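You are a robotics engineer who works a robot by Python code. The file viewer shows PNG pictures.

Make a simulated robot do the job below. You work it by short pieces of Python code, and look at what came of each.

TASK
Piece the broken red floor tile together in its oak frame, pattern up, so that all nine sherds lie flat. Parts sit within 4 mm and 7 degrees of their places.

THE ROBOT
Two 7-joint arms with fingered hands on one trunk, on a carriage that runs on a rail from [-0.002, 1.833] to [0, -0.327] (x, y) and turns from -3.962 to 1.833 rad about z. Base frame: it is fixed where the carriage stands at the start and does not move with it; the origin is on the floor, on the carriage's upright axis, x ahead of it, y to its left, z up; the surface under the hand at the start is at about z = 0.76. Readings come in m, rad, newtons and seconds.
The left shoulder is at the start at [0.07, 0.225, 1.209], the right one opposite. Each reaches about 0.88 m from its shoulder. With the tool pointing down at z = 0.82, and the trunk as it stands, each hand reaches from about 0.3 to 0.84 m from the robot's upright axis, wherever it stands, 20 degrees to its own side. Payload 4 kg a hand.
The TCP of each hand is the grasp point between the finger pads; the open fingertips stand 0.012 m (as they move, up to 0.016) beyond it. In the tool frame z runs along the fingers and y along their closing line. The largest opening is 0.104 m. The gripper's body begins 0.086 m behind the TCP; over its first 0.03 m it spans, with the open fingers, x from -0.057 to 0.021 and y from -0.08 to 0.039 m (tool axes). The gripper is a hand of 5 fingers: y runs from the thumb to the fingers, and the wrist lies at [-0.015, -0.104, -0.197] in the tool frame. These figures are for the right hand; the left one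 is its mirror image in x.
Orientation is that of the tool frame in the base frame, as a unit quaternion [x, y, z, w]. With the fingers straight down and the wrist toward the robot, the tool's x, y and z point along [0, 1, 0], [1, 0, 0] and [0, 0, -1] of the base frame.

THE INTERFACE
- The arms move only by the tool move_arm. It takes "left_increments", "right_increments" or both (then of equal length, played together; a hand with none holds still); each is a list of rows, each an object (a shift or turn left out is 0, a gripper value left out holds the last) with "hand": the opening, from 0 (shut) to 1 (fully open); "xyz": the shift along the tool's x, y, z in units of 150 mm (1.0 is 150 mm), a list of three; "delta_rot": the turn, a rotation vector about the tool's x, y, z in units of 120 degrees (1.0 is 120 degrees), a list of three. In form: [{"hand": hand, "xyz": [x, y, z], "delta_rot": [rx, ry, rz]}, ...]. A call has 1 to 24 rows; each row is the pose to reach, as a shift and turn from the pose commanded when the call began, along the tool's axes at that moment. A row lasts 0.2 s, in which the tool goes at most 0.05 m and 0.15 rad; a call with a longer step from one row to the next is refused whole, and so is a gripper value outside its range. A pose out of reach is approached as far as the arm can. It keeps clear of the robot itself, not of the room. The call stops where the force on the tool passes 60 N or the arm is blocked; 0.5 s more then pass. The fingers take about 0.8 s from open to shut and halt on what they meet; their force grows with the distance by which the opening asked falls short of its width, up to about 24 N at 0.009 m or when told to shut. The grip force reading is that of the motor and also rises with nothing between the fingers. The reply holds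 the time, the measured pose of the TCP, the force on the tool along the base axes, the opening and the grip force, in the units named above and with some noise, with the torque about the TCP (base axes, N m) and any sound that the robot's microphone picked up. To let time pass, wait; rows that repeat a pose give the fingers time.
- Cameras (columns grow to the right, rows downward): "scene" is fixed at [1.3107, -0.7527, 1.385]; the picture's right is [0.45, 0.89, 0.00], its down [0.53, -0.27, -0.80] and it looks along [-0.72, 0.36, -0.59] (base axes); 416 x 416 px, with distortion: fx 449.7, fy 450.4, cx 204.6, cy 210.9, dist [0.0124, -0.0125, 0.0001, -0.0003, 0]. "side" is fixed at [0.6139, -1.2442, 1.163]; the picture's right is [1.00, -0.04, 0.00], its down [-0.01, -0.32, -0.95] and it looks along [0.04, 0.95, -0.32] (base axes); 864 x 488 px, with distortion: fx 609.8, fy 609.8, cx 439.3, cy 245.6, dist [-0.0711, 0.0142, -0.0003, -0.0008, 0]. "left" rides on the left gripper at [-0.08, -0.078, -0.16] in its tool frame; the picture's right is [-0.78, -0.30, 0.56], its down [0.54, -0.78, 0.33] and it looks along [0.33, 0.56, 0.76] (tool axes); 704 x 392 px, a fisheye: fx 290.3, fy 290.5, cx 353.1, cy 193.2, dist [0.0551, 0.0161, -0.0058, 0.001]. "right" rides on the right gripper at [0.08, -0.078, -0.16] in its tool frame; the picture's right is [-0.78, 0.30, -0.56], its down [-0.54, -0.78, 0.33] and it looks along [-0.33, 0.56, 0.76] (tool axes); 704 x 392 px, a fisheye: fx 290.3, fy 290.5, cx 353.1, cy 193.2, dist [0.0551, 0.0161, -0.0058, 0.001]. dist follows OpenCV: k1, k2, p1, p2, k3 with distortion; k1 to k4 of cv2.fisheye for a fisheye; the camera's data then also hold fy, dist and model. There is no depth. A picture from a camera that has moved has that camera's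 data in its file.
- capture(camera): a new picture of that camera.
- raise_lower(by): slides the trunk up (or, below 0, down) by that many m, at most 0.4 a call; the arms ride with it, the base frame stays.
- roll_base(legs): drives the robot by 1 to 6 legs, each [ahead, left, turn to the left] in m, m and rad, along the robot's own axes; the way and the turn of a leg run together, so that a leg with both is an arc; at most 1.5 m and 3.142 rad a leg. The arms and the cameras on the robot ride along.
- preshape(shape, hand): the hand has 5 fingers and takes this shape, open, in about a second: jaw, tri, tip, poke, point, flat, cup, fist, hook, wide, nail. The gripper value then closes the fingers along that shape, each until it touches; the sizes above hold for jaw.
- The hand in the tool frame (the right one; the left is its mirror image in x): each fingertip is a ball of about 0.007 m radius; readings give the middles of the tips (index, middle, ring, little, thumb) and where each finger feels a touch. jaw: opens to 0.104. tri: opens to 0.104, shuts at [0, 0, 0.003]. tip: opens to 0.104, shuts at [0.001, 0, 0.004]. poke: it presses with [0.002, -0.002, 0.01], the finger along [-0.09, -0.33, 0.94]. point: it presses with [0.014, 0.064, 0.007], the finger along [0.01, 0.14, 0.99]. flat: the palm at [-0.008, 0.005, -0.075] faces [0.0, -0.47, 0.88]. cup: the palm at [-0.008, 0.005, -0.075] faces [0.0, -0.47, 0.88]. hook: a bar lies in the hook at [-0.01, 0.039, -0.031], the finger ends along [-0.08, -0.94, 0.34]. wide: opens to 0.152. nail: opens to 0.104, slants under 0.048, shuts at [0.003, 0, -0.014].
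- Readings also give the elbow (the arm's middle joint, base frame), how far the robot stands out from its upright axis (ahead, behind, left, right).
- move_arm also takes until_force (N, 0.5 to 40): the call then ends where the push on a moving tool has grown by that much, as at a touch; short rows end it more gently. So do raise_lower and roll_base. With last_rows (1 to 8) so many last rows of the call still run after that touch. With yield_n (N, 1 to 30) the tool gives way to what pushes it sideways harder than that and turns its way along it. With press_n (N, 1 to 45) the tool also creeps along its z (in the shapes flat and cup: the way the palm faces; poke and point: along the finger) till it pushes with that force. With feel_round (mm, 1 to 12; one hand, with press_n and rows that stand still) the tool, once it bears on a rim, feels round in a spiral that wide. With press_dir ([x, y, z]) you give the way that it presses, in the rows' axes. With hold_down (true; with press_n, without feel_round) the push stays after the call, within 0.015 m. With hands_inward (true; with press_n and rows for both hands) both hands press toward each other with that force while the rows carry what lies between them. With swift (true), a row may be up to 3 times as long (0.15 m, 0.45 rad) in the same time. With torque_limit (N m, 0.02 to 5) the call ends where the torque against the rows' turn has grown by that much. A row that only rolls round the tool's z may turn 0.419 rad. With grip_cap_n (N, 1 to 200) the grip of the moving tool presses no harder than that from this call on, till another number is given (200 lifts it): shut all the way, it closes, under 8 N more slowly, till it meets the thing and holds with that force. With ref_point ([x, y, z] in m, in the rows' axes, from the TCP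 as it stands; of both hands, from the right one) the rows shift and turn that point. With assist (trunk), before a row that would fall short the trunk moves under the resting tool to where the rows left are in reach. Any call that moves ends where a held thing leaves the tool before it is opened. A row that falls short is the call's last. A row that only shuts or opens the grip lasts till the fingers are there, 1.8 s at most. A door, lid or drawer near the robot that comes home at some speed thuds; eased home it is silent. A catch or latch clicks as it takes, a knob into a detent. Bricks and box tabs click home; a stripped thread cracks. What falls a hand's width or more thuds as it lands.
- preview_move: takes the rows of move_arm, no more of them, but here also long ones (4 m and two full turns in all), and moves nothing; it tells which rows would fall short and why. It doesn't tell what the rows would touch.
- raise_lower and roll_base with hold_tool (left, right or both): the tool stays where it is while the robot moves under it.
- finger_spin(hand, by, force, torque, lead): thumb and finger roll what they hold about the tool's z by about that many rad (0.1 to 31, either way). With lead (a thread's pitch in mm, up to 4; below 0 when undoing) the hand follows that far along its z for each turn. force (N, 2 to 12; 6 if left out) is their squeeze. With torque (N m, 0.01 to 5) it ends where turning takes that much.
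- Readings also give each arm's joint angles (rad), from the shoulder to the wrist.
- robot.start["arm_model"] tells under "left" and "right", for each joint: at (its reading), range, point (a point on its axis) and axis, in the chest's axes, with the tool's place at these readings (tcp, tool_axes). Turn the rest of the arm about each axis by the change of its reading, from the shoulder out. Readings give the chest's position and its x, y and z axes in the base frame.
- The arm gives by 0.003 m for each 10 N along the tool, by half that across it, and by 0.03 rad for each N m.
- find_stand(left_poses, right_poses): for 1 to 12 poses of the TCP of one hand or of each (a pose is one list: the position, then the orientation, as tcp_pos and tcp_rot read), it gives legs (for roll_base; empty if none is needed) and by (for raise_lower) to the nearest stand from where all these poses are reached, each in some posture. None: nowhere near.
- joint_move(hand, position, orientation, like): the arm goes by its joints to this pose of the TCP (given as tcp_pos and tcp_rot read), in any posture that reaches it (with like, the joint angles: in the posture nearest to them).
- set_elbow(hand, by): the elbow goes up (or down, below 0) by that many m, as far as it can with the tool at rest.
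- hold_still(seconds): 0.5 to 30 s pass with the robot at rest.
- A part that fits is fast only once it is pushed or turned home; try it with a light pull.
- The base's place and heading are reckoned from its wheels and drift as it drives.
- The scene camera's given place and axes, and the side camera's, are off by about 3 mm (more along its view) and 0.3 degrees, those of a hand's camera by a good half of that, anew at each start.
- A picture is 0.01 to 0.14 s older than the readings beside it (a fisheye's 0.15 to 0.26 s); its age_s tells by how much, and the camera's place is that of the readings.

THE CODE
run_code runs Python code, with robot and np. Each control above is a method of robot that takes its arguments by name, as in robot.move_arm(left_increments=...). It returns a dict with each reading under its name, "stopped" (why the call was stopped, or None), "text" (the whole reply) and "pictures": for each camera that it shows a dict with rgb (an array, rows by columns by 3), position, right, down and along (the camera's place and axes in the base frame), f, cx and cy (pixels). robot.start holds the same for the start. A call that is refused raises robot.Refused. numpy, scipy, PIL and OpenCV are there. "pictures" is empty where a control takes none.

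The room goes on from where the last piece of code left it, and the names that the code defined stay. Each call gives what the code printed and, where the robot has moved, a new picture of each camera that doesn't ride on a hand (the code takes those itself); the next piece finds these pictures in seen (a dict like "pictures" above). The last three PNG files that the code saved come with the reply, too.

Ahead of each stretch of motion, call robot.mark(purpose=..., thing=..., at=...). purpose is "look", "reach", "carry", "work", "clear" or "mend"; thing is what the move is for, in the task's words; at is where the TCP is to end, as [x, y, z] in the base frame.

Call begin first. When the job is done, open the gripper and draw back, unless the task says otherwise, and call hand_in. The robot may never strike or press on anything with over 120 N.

Request:
begin()

```text
The code runs in /workdir/runs/start0.
clock: 0.0
left_tcp_pos: [0.6196, -0.0853, 1.0955]
left_tcp_rot: [0.707, 0.708, 0.0, 0.0]
left_contact_force: [-0.2, 0.0, -0.6]
left_wrist_torque: [0.03, 0.02, -0.02]
left_gripper_width: 0.1037
left_grasp_force: 0.1
left_shape: jaw
left_fingertips: [[-0.0066, 0.058, 0.0037], [0.0117, 0.0589, 0.0044], [0.0288, 0.0598, 0.0001], [0.0432, 0.0569, -0.0184], [-0.0001, -0.0587, 0.0018]]
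left_joint angles: [1.548, 0.044, -1.283, 1.351, 0.866, -1.628, 1.187]
left_elbow: [0.4113, 0.2222, 1.206]
right_tcp_pos: [0.4345, -0.4508, 1.027]
right_tcp_rot: [0.707, 0.707, 0.0, 0.0]
right_contact_force: [0.1, 0.7, 0.0]
right_wrist_torque: [0.02, -0.01, 0.01]
right_gripper_width: 0.1036
right_grasp_force: 0.0
right_shape: jaw
right_fingertips: [[0.0061, 0.0579, 0.003], [-0.0109, 0.0585, 0.0037], [-0.0282, 0.0588, 0.0004], [-0.043, 0.057, -0.0191], [-0.0003, -0.0586, 0.0018]]
right_joint angles: [-0.194, 2.56, -0.578, 2.136, 1.283, 0.103, 1.07]
right_elbow: [0.1405, -0.4182, 1.4774]
trunk travel left (down, up): [-0.704, 0.236]
robot x, y, heading: [0.002, 0.0009, 0.003]
stands out: [0.695, 0.228, 2.053, 0.547]
chest position: [-0.0005, 0.0002, 1.2106]
chest axes: [[1.0, 0.0, 0.0], [0.0, 1.0, 0.0], [0.0, 0.0, 1.0]]
at 0 s; pictures: scene, side
```

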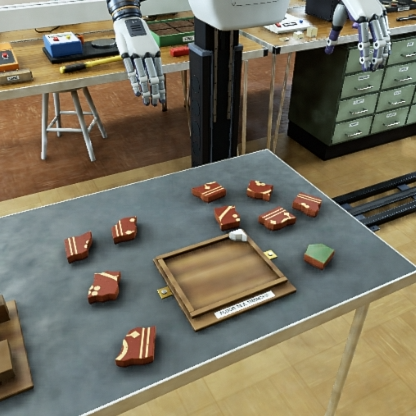

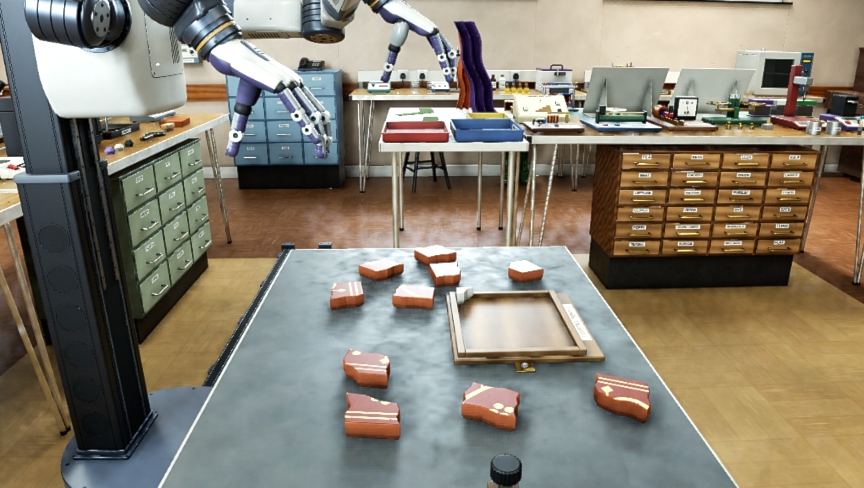

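```python
import cv2, os, json
from PIL import Image
print(robot.start.keys())
print(robot.start['text'])
P={}
for c in ['scene','side','left','right']:
    r=robot.capture(camera=c)
    p=r['pictures'][c]; P[c]=p
    print(c,{k:(v if k!='rgb' else v.shape) for k,v in p.items()})
def save(name,a,s=1):
    a=np.asarray(a)
    if s!=1: a=cv2.resize(a,None,fx=s,fy=s,interpolation=cv2.INTER_CUBIC)
    Image.fromarray(a).save(name)
save('scene.png',P['scene']['rgb'][140:400,30:370],4)
save('left.png',P['left']['rgb'],2)
save('right.png',P['right']['rgb'],2)
print(os.getcwd())
print(robot.start['arm_model'])
```

```text
dict_keys(['stopped', 'text', 'clock', 'left_tcp_pos', 'left_tcp_rot', 'left_contact_force', 'left_wrist_torque', 'left_gripper_width', 'left_grasp_force', 'left_shape', 'left_fingertips', 'left_joint angles', 'left_elbow', 'right_tcp_pos', 'right_tcp_rot', 'right_contact_force', 'right_wrist_torque', 'right_gripper_width', 'right_grasp_force', 'right_shape', 'right_fingertips', 'right_joint angles', 'right_elbow', 'trunk travel left (down, up)', 'robot x, y, heading', 'stands out', 'chest position', 'chest axes', 'pictures', 'arm_model'])
clock: 0.0
left_tcp_pos: [0.6196, -0.0853, 1.0955]
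left_tcp_rot: [0.707, 0.708, 0.0, 0.0]
left_contact_force: [-0.2, 0.0, -0.6]
left_wrist_torque: [0.03, 0.02, -0.02]
left_gripper_width: 0.1037
left_grasp_force: 0.1
left_shape: jaw
left_fingertips: [[-0.0066, 0.058, 0.0037], [0.0117, 0.0589, 0.0044], [0.0288, 0.0598, 0.0001], [0.0432, 0.0569, -0.0184], [-0.0001, -0.0587, 0.0018]]
left_joint angles: [1.548, 0.044, -1.283, 1.351, 0.866, -1.628, 1.187]
left_elbow: [0.4113, 0.2222, 1.206]
right_tcp_pos: [0.4345, -0.4508, 1.027]
right_tcp_rot: [0.707, 0.707, 0.0, 0.0]
right_contact_force: [0.1, 0.7, 0.0]
right_wrist_torque: [0.02, -0.01, 0.01]
right_gripper_width: 0.1036
right_grasp_force: 0.0
right_shape: jaw
right_fingertips: [[0.0061, 0.0579, 0.003], [-0.0109, 0.0585, 0.0037], [-0.0282, 0.0588, 0.0004], [-0.043, 0.057, -0.0191], [-0.0003, -0.0586, 0.0018]]
right_joint angles: [-0.194, 2.56, -0.578, 2.136, 1.283, 0.103, 1.07]
right_elbow: [0.1405, -0.4182, 1.4774]
trunk travel left (down, up): [-0.704, 0.236]
robot x, y, heading: [0.002, 0.0009, 0.003]
stands out: [0.695, 0.228, 2.053, 0.547]
chest position: [-0.0005, 0.0002, 1.2106]
chest axes: [[1.0, 0.0, 0.0], [0.0, 1.0, 0.0], [0.0, 0.0, 1.0]]
scene {'position': array([ 1.3107, -0.7527,  1.385 ]), 'right': array([0.4523, 0.8918, 0.    ]), 'down': array([ 0.5293, -0.2685, -0.8048]), 'along': array([-0.7178,  0.364 , -0.5935]), 'f': 449.7, 'cx': 204.6, 'cy': 210.9, 'fy': 450.4, 'dist': array([ 0.0124, -0.0125,  0.0001, -0.0003,  0.    ]), 'model': 'radial', 'age_s': 0.023, 'rgb': (416, 416, 3)}
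side {'position': array([ 0.6139, -1.2442,  1.163 ]), 'right': array([ 0.9991, -0.0425,  0.    ]), 'down': array([-0.0137, -0.3228, -0.9464]), 'along': array([ 0.0402,  0.9455, -0.3231]), 'f': 609.8, 'cx': 439.3, 'cy': 245.6, 'fy': 609.8, 'dist': array([-0.0711,  0.0142, -0.0003, -0.0008,  0.    ]), 'model': 'radial', 'age_s': 0.042, 'rgb': (488, 864, 3)}
left {'position': array([ 0.5418, -0.1646,  1.2536]), 'right': array([-0.2965, -0.7757, -0.5571]), 'down': array([-0.7766,  0.5353, -0.3321]), 'along': array([ 0.5558,  0.3342, -0.7612]), 'f': 290.3, 'cx': 353.1, 'cy': 193.2, 'fy': 290.5, 'dist': array([ 0.0551,  0.0161, -0.0058,  0.001 ]), 'model': 'fisheye', 'age_s': 0.18, 'rgb': (392, 704, 3)}
right {'position': array([ 0.3572, -0.3681,  1.1886]), 'right': array([ 0.2965, -0.776 ,  0.5568]), 'down': array([-0.7767, -0.5352, -0.3321]), 'along': array([ 0.5557, -0.3339, -0.7614]), 'f': 290.3, 'cx': 353.1, 'cy': 193.2, 'fy': 290.5, 'dist': array([ 0.0551,  0.0161, -0.0058,  0.001 ]), 'model': 'fisheye', 'age_s': 0.197, 'rgb': (392, 704, 3)}
/workdir/runs/start0
{'left': {'at': [1.54811, 0.04346, -1.28299, 1.35019, 0.86516, -1.62804, 1.1863], 'range': [[-1.15192, 2.96706], [-0.40143, 2.56563], [-2.56563, 2.56563], [0.03491, 2.51327], [-2.86234, 2.86234], [-2.00713, 2.00713], [-3.00197, 3.00197]], 'point': [[0.07, 0.155, 0.0], [0.07, 0.225, 0.0], [0.1718, 0.2294, -0.0023], [0.4105, 0.2206, -0.002], [0.457, 0.1309, 0.024], [0.5148, -0.0704, 0.083], [0.5479, -0.0704, 0.0391]], 'axis': [[0.0, -1.0, 0.0], [0.0226, 0.0, 0.9997], [-0.9988, -0.0435, 0.0226], [-0.0093, -0.2835, -0.9589], [-0.2655, 0.9252, -0.271], [-0.7399, -0.3758, -0.558], [-0.6019, -0.0007, 0.7986]], 'slides': [False, False, False, False, False, False, False], 'tcp': [0.6192, -0.0853, -0.1142], 'tool_axes': [[-0.0009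, 1.0, 0.0001], [1.0, 0.0009, 0.0001], [0.0001, 0.0001, -1.0]]}, 'right': {'at': [-0.19391, 2.55987, -0.5777, 2.13646, 1.28352, 0.1021, 1.06954], 'range': [[-1.15192, 2.96706], [-0.40143, 2.56563], [-2.56563, 2.56563], [0.03491, 2.51327], [-2.86234, 2.86234], [-2.00713, 2.00713], [-3.00197, 3.00197]], 'point': [[0.07, -0.155, 0.0], [0.07, -0.225, 0.0], [0.0864, -0.2811, 0.0836], [0.14, -0.4209, 0.2696], [0.2081, -0.4444, 0.1942], [0.3298, -0.4641, 0.0148], [0.3628, -0.4642, -0.0291]], 'axis': [[0.0, -1.0, 0.0], [-0.9813, 0.0, 0.1927], [0.161, -0.5494, 0.8199], [0.6245, 0.7, 0.3464], [0.5589, -0.0907, -0.8242], [0.7001, -0.481, 0.5277], [0.6013, -0.0014, -0.799]], 'slides': [False, False, False, False, False, False, False], 'tcp': [0.4341, -0.4494, -0.1825], 'tool_axes': [[0.0013, 1.0, -0.0007], [1.0, -0.0013, -0.0006], [-0.0006, -0.0007, -1.0]]}}
at 0 s; pictures: scene.png, left.png, right.png
```

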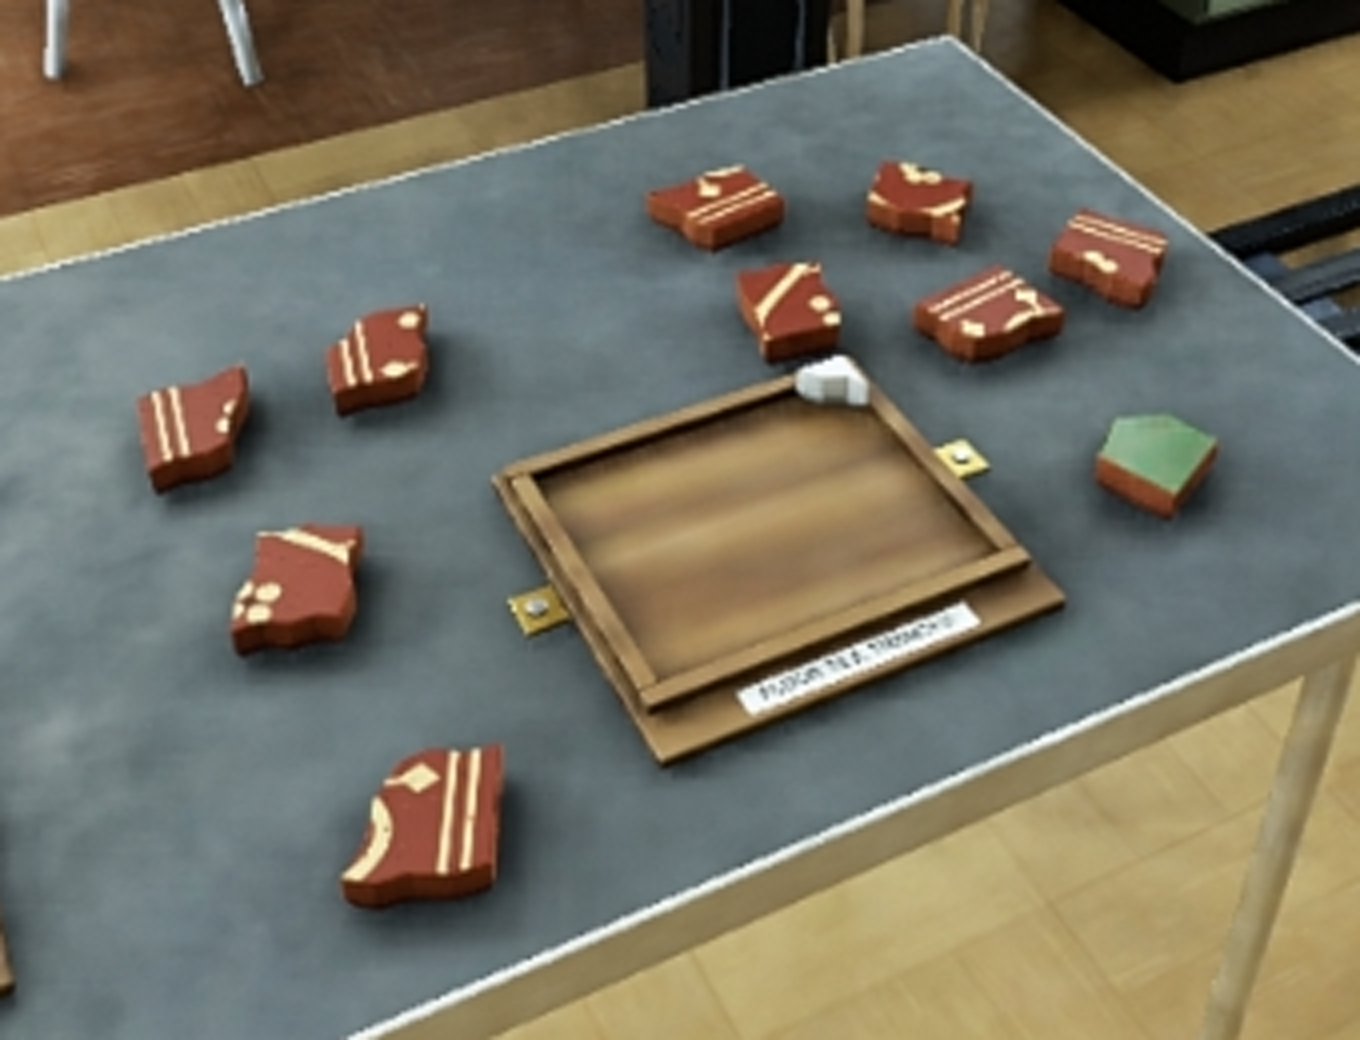

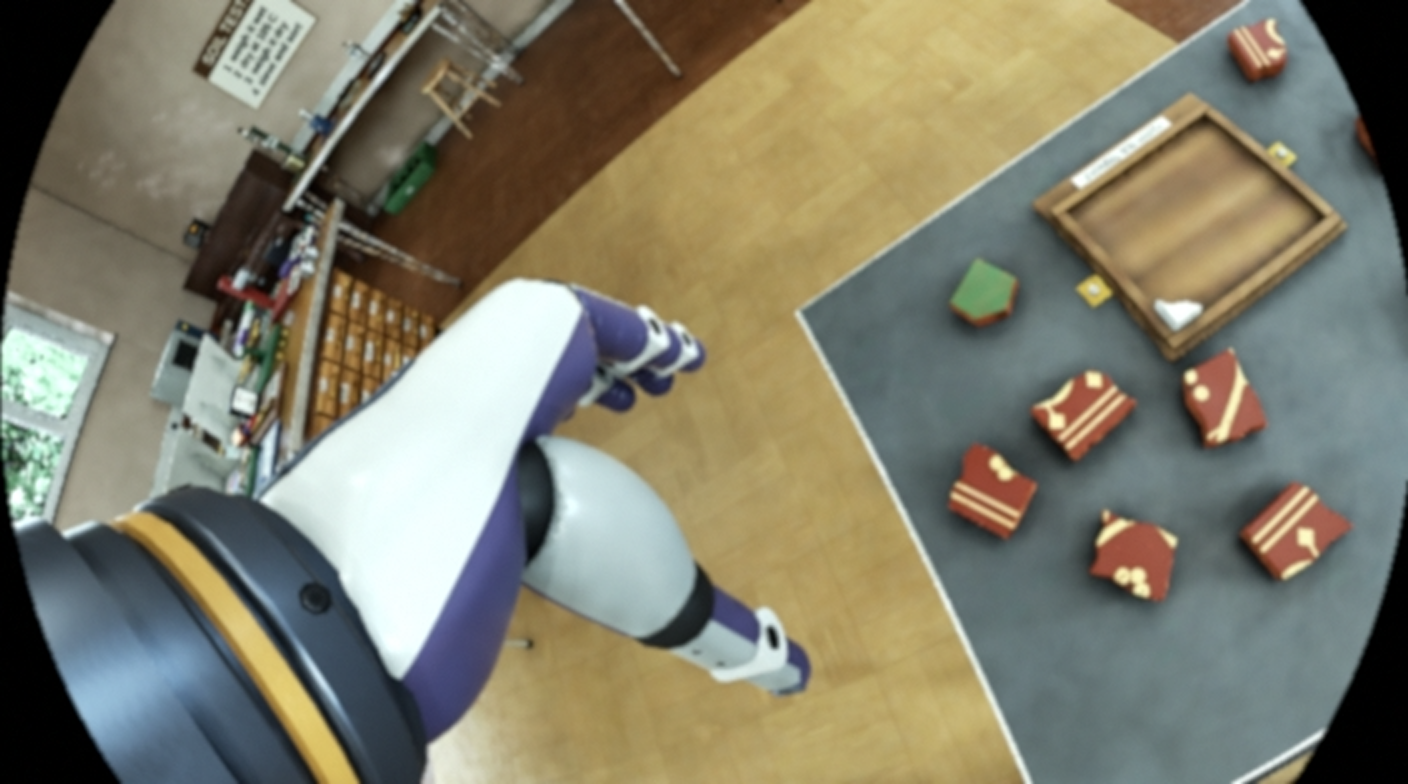

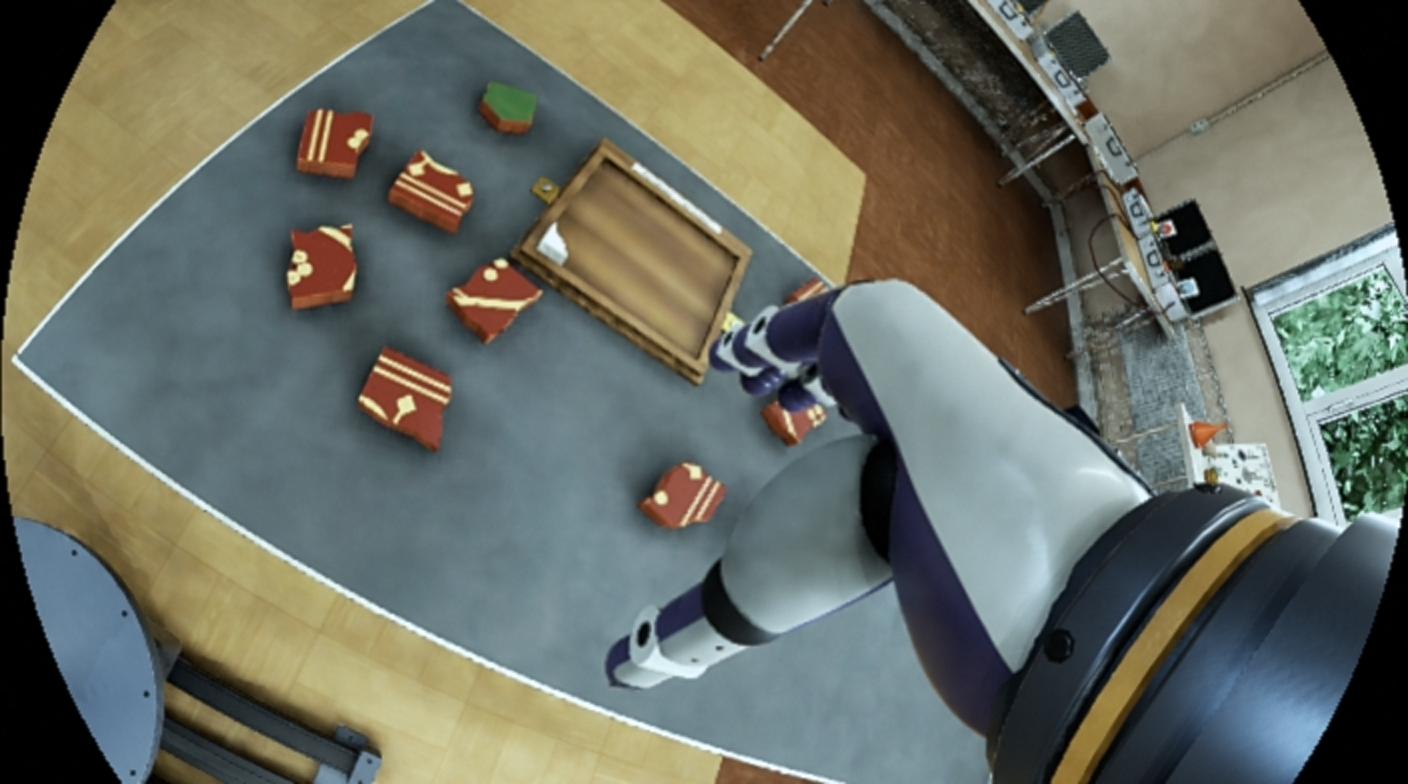

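```python
from scipy.spatial.transform import Rotation as Rot
def grab(c,n=8):
    ps=[robot.capture(camera=c)['pictures'][c] for _ in range(n)]
    p=dict(ps[-1]); p['rgb']=np.mean([q['rgb'].astype(np.float32) for q in ps],0)
    for k in ['position','right','down','along']:
        p[k]=np.mean([np.array(q[k],float) for q in ps],0)
    p['name']=c
    return p
def camR(p):
    R=np.array([p['right'],p['down'],p['along']],float)
    u,s,vt=np.linalg.svd(R); return u@vt
def proj(p,X):
    X=np.asarray(X,float); sh=X.shape[:-1]
    C=(X.reshape(-1,3)-p['position'])@camR(p).T
    d=p['dist']
    if p['model']=='fisheye':
        r=np.hypot(C[:,0],C[:,1]); th=np.arctan2(r,C[:,2])
        td=th*(1+d[0]*th**2+d[1]*th**4+d[2]*th**6+d[3]*th**8)
        x=C[:,0]/np.maximum(r,1e-9)*td; y=C[:,1]/np.maximum(r,1e-9)*td
    else:
        a=C[:,0]/C[:,2]; b=C[:,1]/C[:,2]; r2=a*a+b*b
        k=1+d[0]*r2+d[1]*r2**2+d[4]*r2**3
        x=a*k+2*d[2]*a*b+d[3]*(r2+2*a*a); y=b*k+d[2]*(r2+2*b*b)+2*d[3]*a*b
    return np.stack([p['f']*x+p['cx'],p['fy']*y+p['cy']],-1).reshape(sh+(2,))
def ray(p,uv):
    uv=np.asarray(uv,float).reshape(-1,2); d=p['dist']
    x=(uv[:,0]-p['cx'])/p['f']; y=(uv[:,1]-p['cy'])/p['fy']
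    if p['model']=='fisheye':
        td=np.hypot(x,y); th=td.copy()
        for _ in range(30): th=td/(1+d[0]*th**2+d[1]*th**4+d[2]*th**6+d[3]*th**8)
        v=np.stack([x/np.maximum(td,1e-9)*np.sin(th),y/np.maximum(td,1e-9)*np.sin(th),np.cos(th)],-1)
    else:
        a=x.copy(); b=y.copy()
        for _ in range(30):
            r2=a*a+b*b; k=1+d[0]*r2+d[1]*r2**2+d[4]*r2**3
            a,b=(x-2*d[2]*a*b-d[3]*(r2+2*a*a))/k,(y-d[2]*(r2+2*b*b)-2*d[3]*a*b)/k
        v=np.stack([a,b,np.ones_like(a)],-1); v/=np.linalg.norm(v,axis=1)[:,None]
    return v@camR(p)
def onz(p,uv,z):
    v=ray(p,uv); t=(z-p['position'][2])/v[:,2]
    return p['position']+v*t[:,None]
def tri(obs):
    A=np.zeros((3,3)); b=np.zeros(3)
    for p,uv in obs:
        v=ray(p,uv)[0]; M=np.eye(3)-np.outer(v,v); A+=M; b+=M@p['position']
    X=np.linalg.solve(A,b)
    return X,[np.round(proj(p,X)-uv,1) for p,uv in obs]
# top view: image up = +x, image left = +y
def topview(p,z,x0,x1,y0,y1,res=0.0005):
    xs=np.arange(x1,x0,-res); ys=np.arange(y1,y0,-res)
    G=np.stack(np.broadcast_arrays(xs[:,None],ys[None,:],np.full((1,1),z)),-1)
    uv=proj(p,G).astype(np.float32)
    return np.clip(cv2.remap(np.asarray(p['rgb'],np.float32),uv[...,0],uv[...,1],cv2.INTER_CUBIC),0,255).astype(np.uint8)
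def save(name,a,s=1):
    a=np.clip(np.asarray(a),0,255).astype(np.uint8)
    if s!=1: a=cv2.resize(a,None,fx=s,fy=s,interpolation=cv2.INTER_CUBIC)
    Image.fromarray(a).save(name)
P0={c:grab(c,12) for c in ['scene','side','left','right']}
# triangulate a few features
S=lambda u,v:(u/4+30-0.375,v/4+140-0.375)
H=lambda u,v:(u/2-0.25,v/2-0.25)
print('diamond',tri([(P0['scene'],S(708,189)),(P0['left'],H(1306,538)),(P0['right'],H(406,404))]))
print('dot',tri([(P0['scene'],S(820,303)),(P0['left'],H(1201,392)),(P0['right'],H(490,275))]))
print('table corner',tri([(P0['scene'],S(948,37)),(P0['right'],H(15,358)),(P0['side'],(291,249))]))
print('table corner2',tri([(P0['left'],H(798,313)),(P0['side'],(566,247))]))
print('base corner',tri([(P0['scene'],S(1064,598)),(P0['left'],H(1034,206))]))
save('side.png',P0['side']['rgb'][230:460,310:670],4)
```

```text
diamond (array([ 0.49352436, -0.33567273,  0.78211404]), [array([-1.1, -0.3]), array([-1.5, -0.9]), array([-0.9, -0.1])])
dot (array([ 0.62380511, -0.33211787,  0.78098252]), [array([-1.2, -0.2]), array([-1.3, -0.2]), array([-0.3, -0.3])])
table corner (array([ 0.36541138, -0.07501936,  0.75927173]), [array([-0.7, -0.1]), array([-1.1, -1. ]), array([0.6, 0.6])])
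table corner2 (array([ 0.92142431, -0.07665341,  0.75533866]), [array([-0.8, -1.2]), array([-1.3,  0.9])])
base corner (array([ 0.8569548 , -0.33326444,  0.7642151 ]), [array([-1.3, -0.1]), array([-1.2,  0. ])])
at 0 s; pictures: side.png
```

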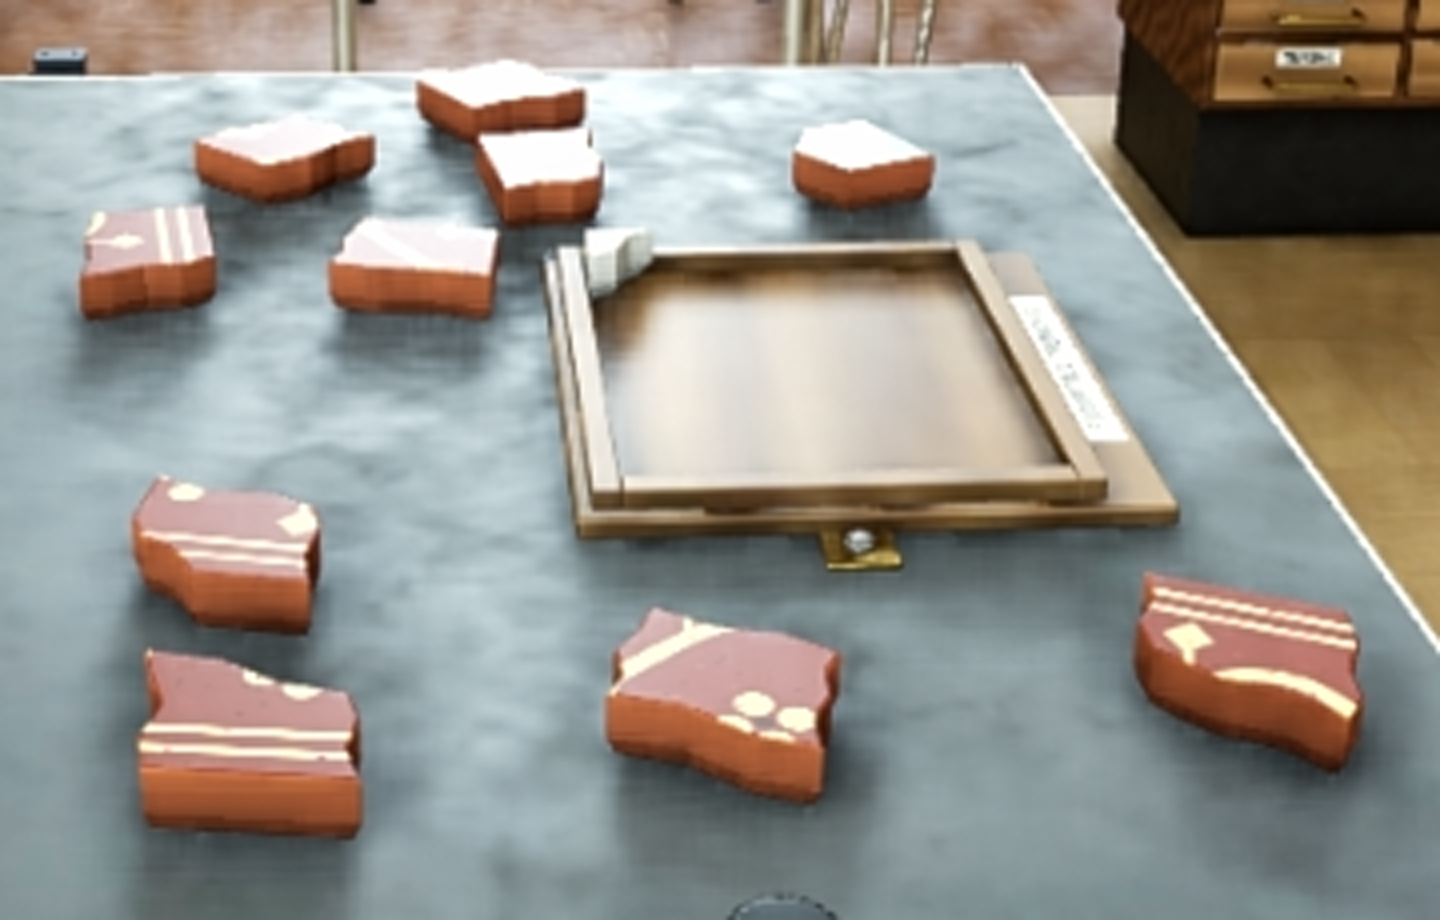

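```python
for c in ['scene','left','right']:
    save('top_'+c+'.png',topview(P0[c],0.780,0.40,0.92,-0.80,-0.10,0.0005))
```

```text
at 0 s; pictures: top_scene.png, top_left.png, top_right.png
```

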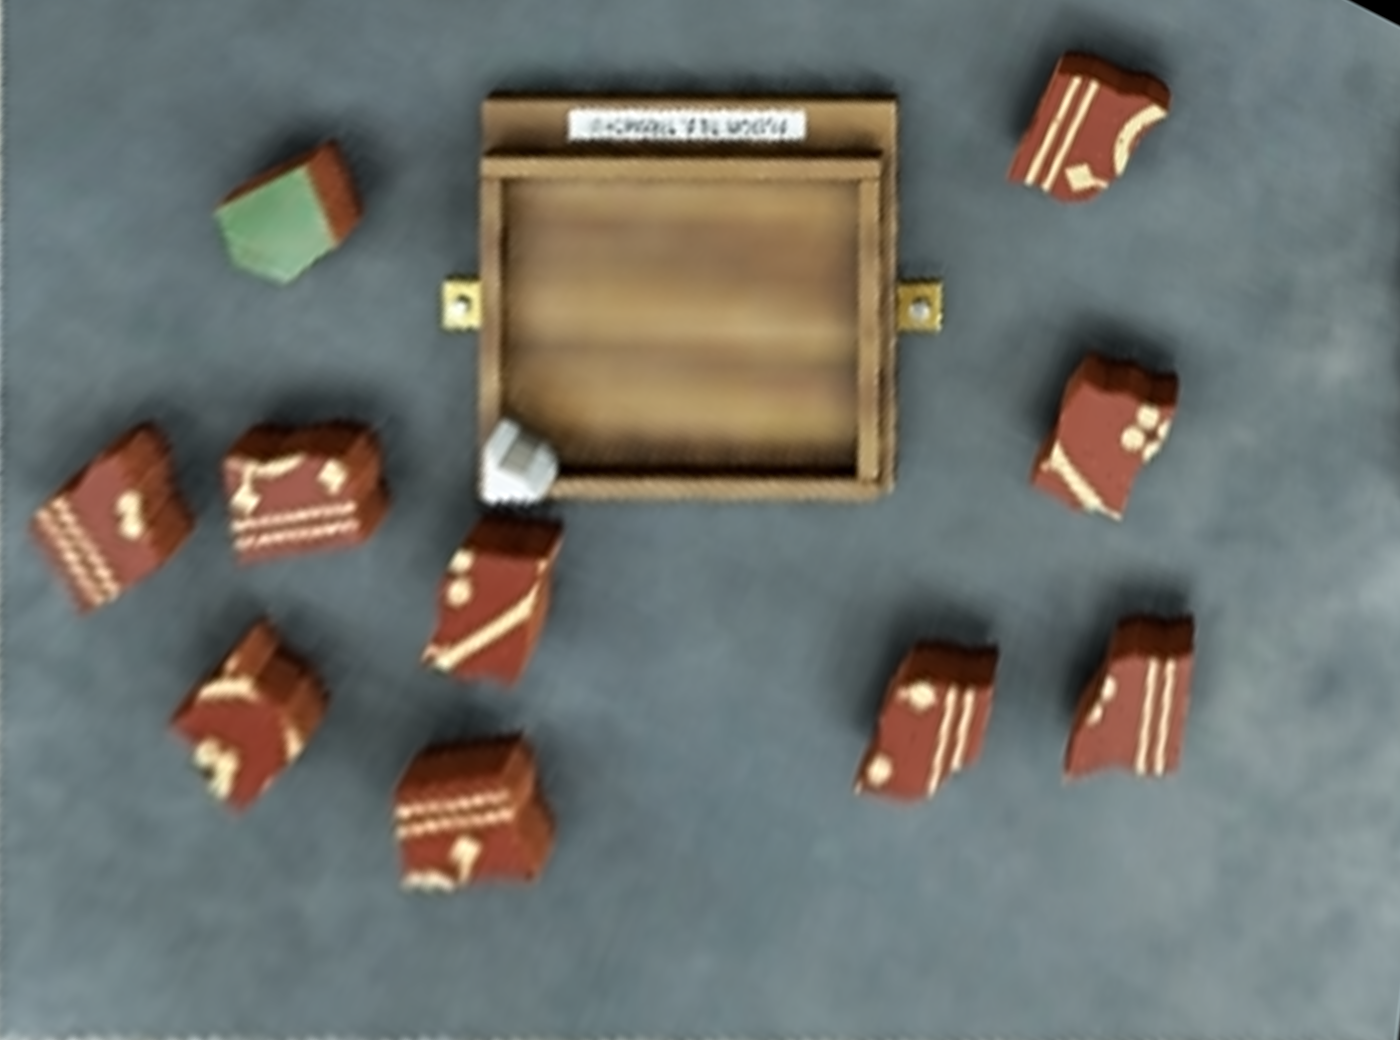

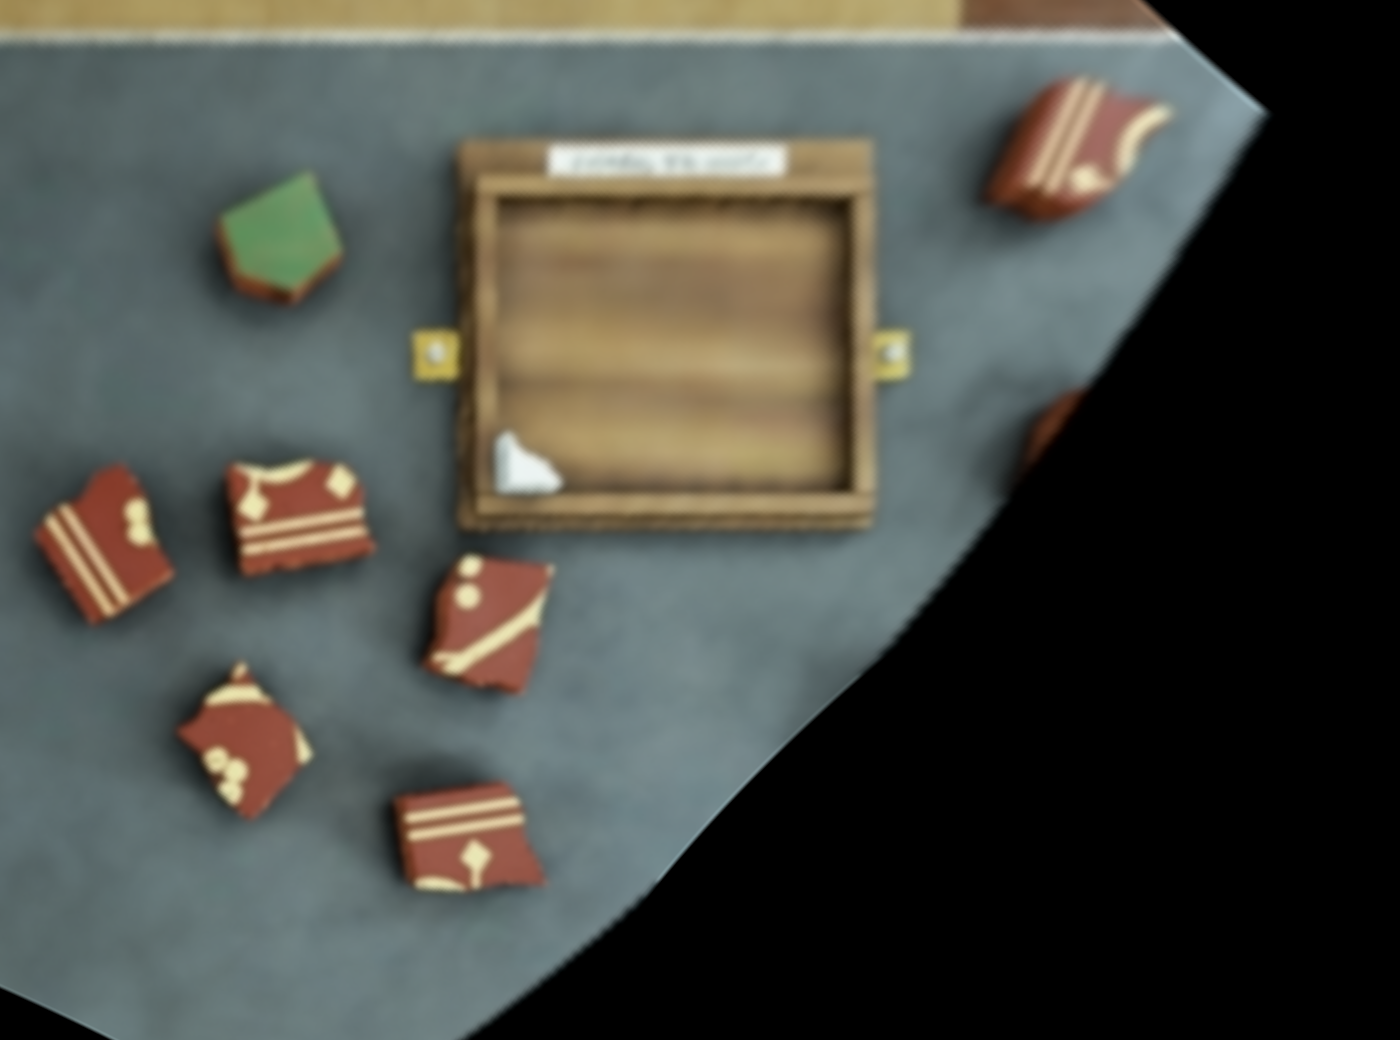

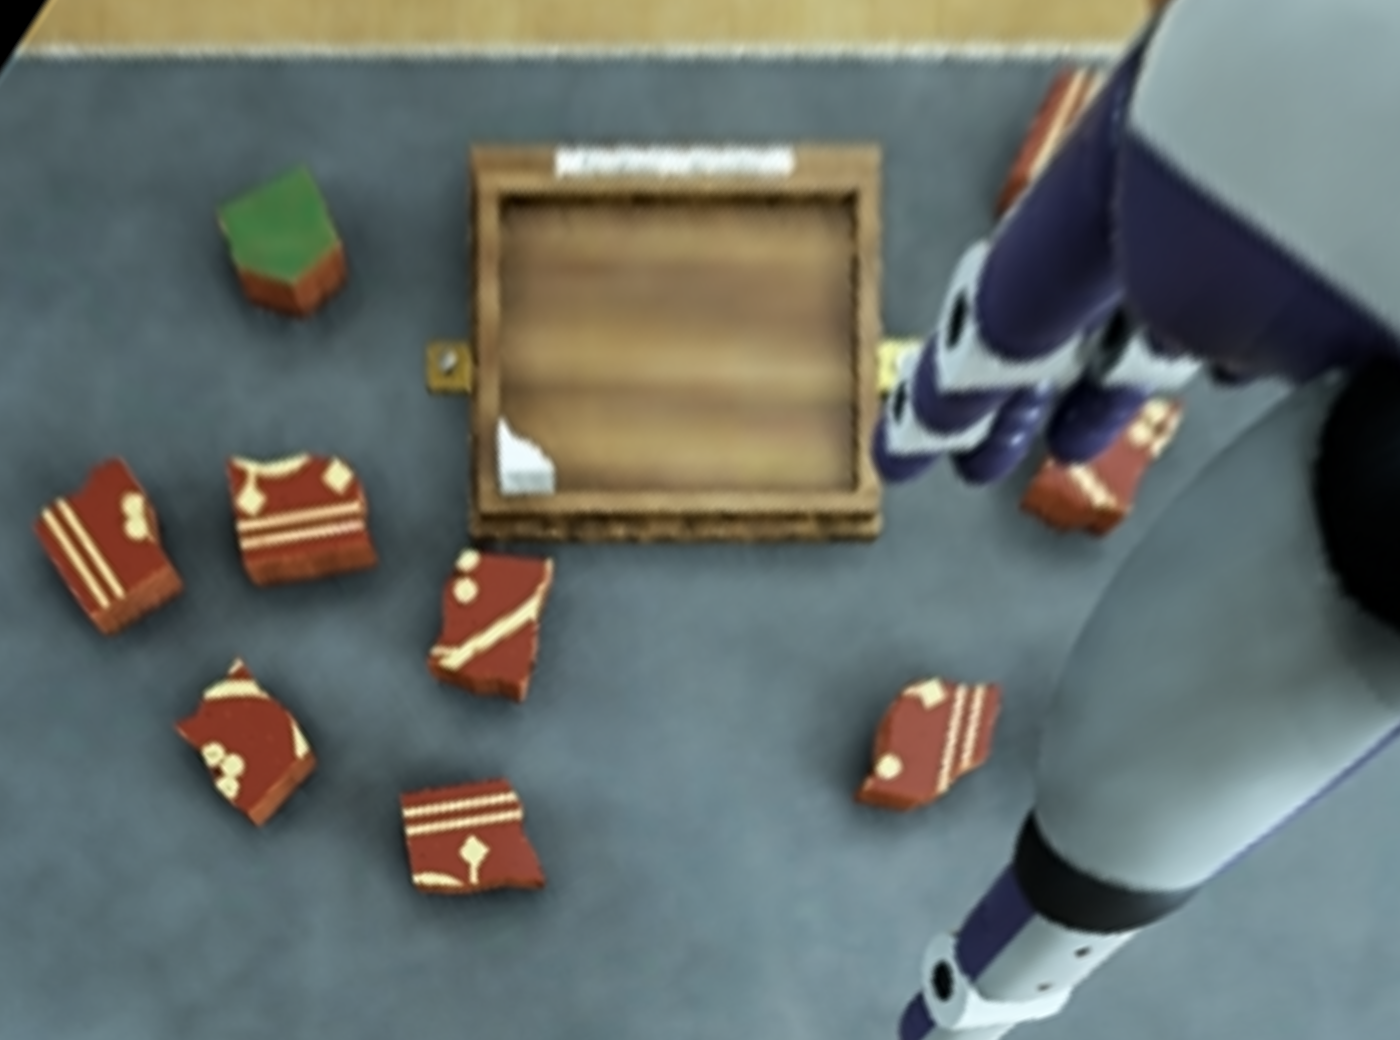

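```python
def px2w(u,v): return np.array([0.92-v*0.0005,-0.10-u*0.0005])
C0={k:px2w(*v) for k,v in dict(A=(105,540),B=(295,515),C=(490,620),D=(245,740),E=(470,835),F=(1095,135),G=(1100,450),H=(930,740),I=(1135,715)).items()}
print(C0)
def tile(p,c,z=0.78,h=0.05,res=0.00025):
    return topview(p,z,c[0]-h+1e-7,c[0]+h,c[1]-h+1e-7,c[1]+h,res)
def sheet(keys,cams,z=0.78):
    return np.vstack([np.hstack([tile(P0[c],C0[k],z) for c in cams]) for k in keys])
save('s1.png',sheet('ABC',['scene','side','left','right']))
save('s2.png',sheet('DEF',['scene','side','left','right']))
save('s3.png',sheet('GHI',['scene','side','left','right']))
```

```text
{'A': array([ 0.65  , -0.1525]), 'B': array([ 0.6625, -0.2475]), 'C': array([ 0.61 , -0.345]), 'D': array([ 0.55  , -0.2225]), 'E': array([ 0.5025, -0.335 ]), 'F': array([ 0.8525, -0.6475]), 'G': array([ 0.695, -0.65 ]), 'H': array([ 0.55 , -0.565]), 'I': array([ 0.5625, -0.6675])}
at 0 s; pictures: s1.png, s2.png, s3.png
```

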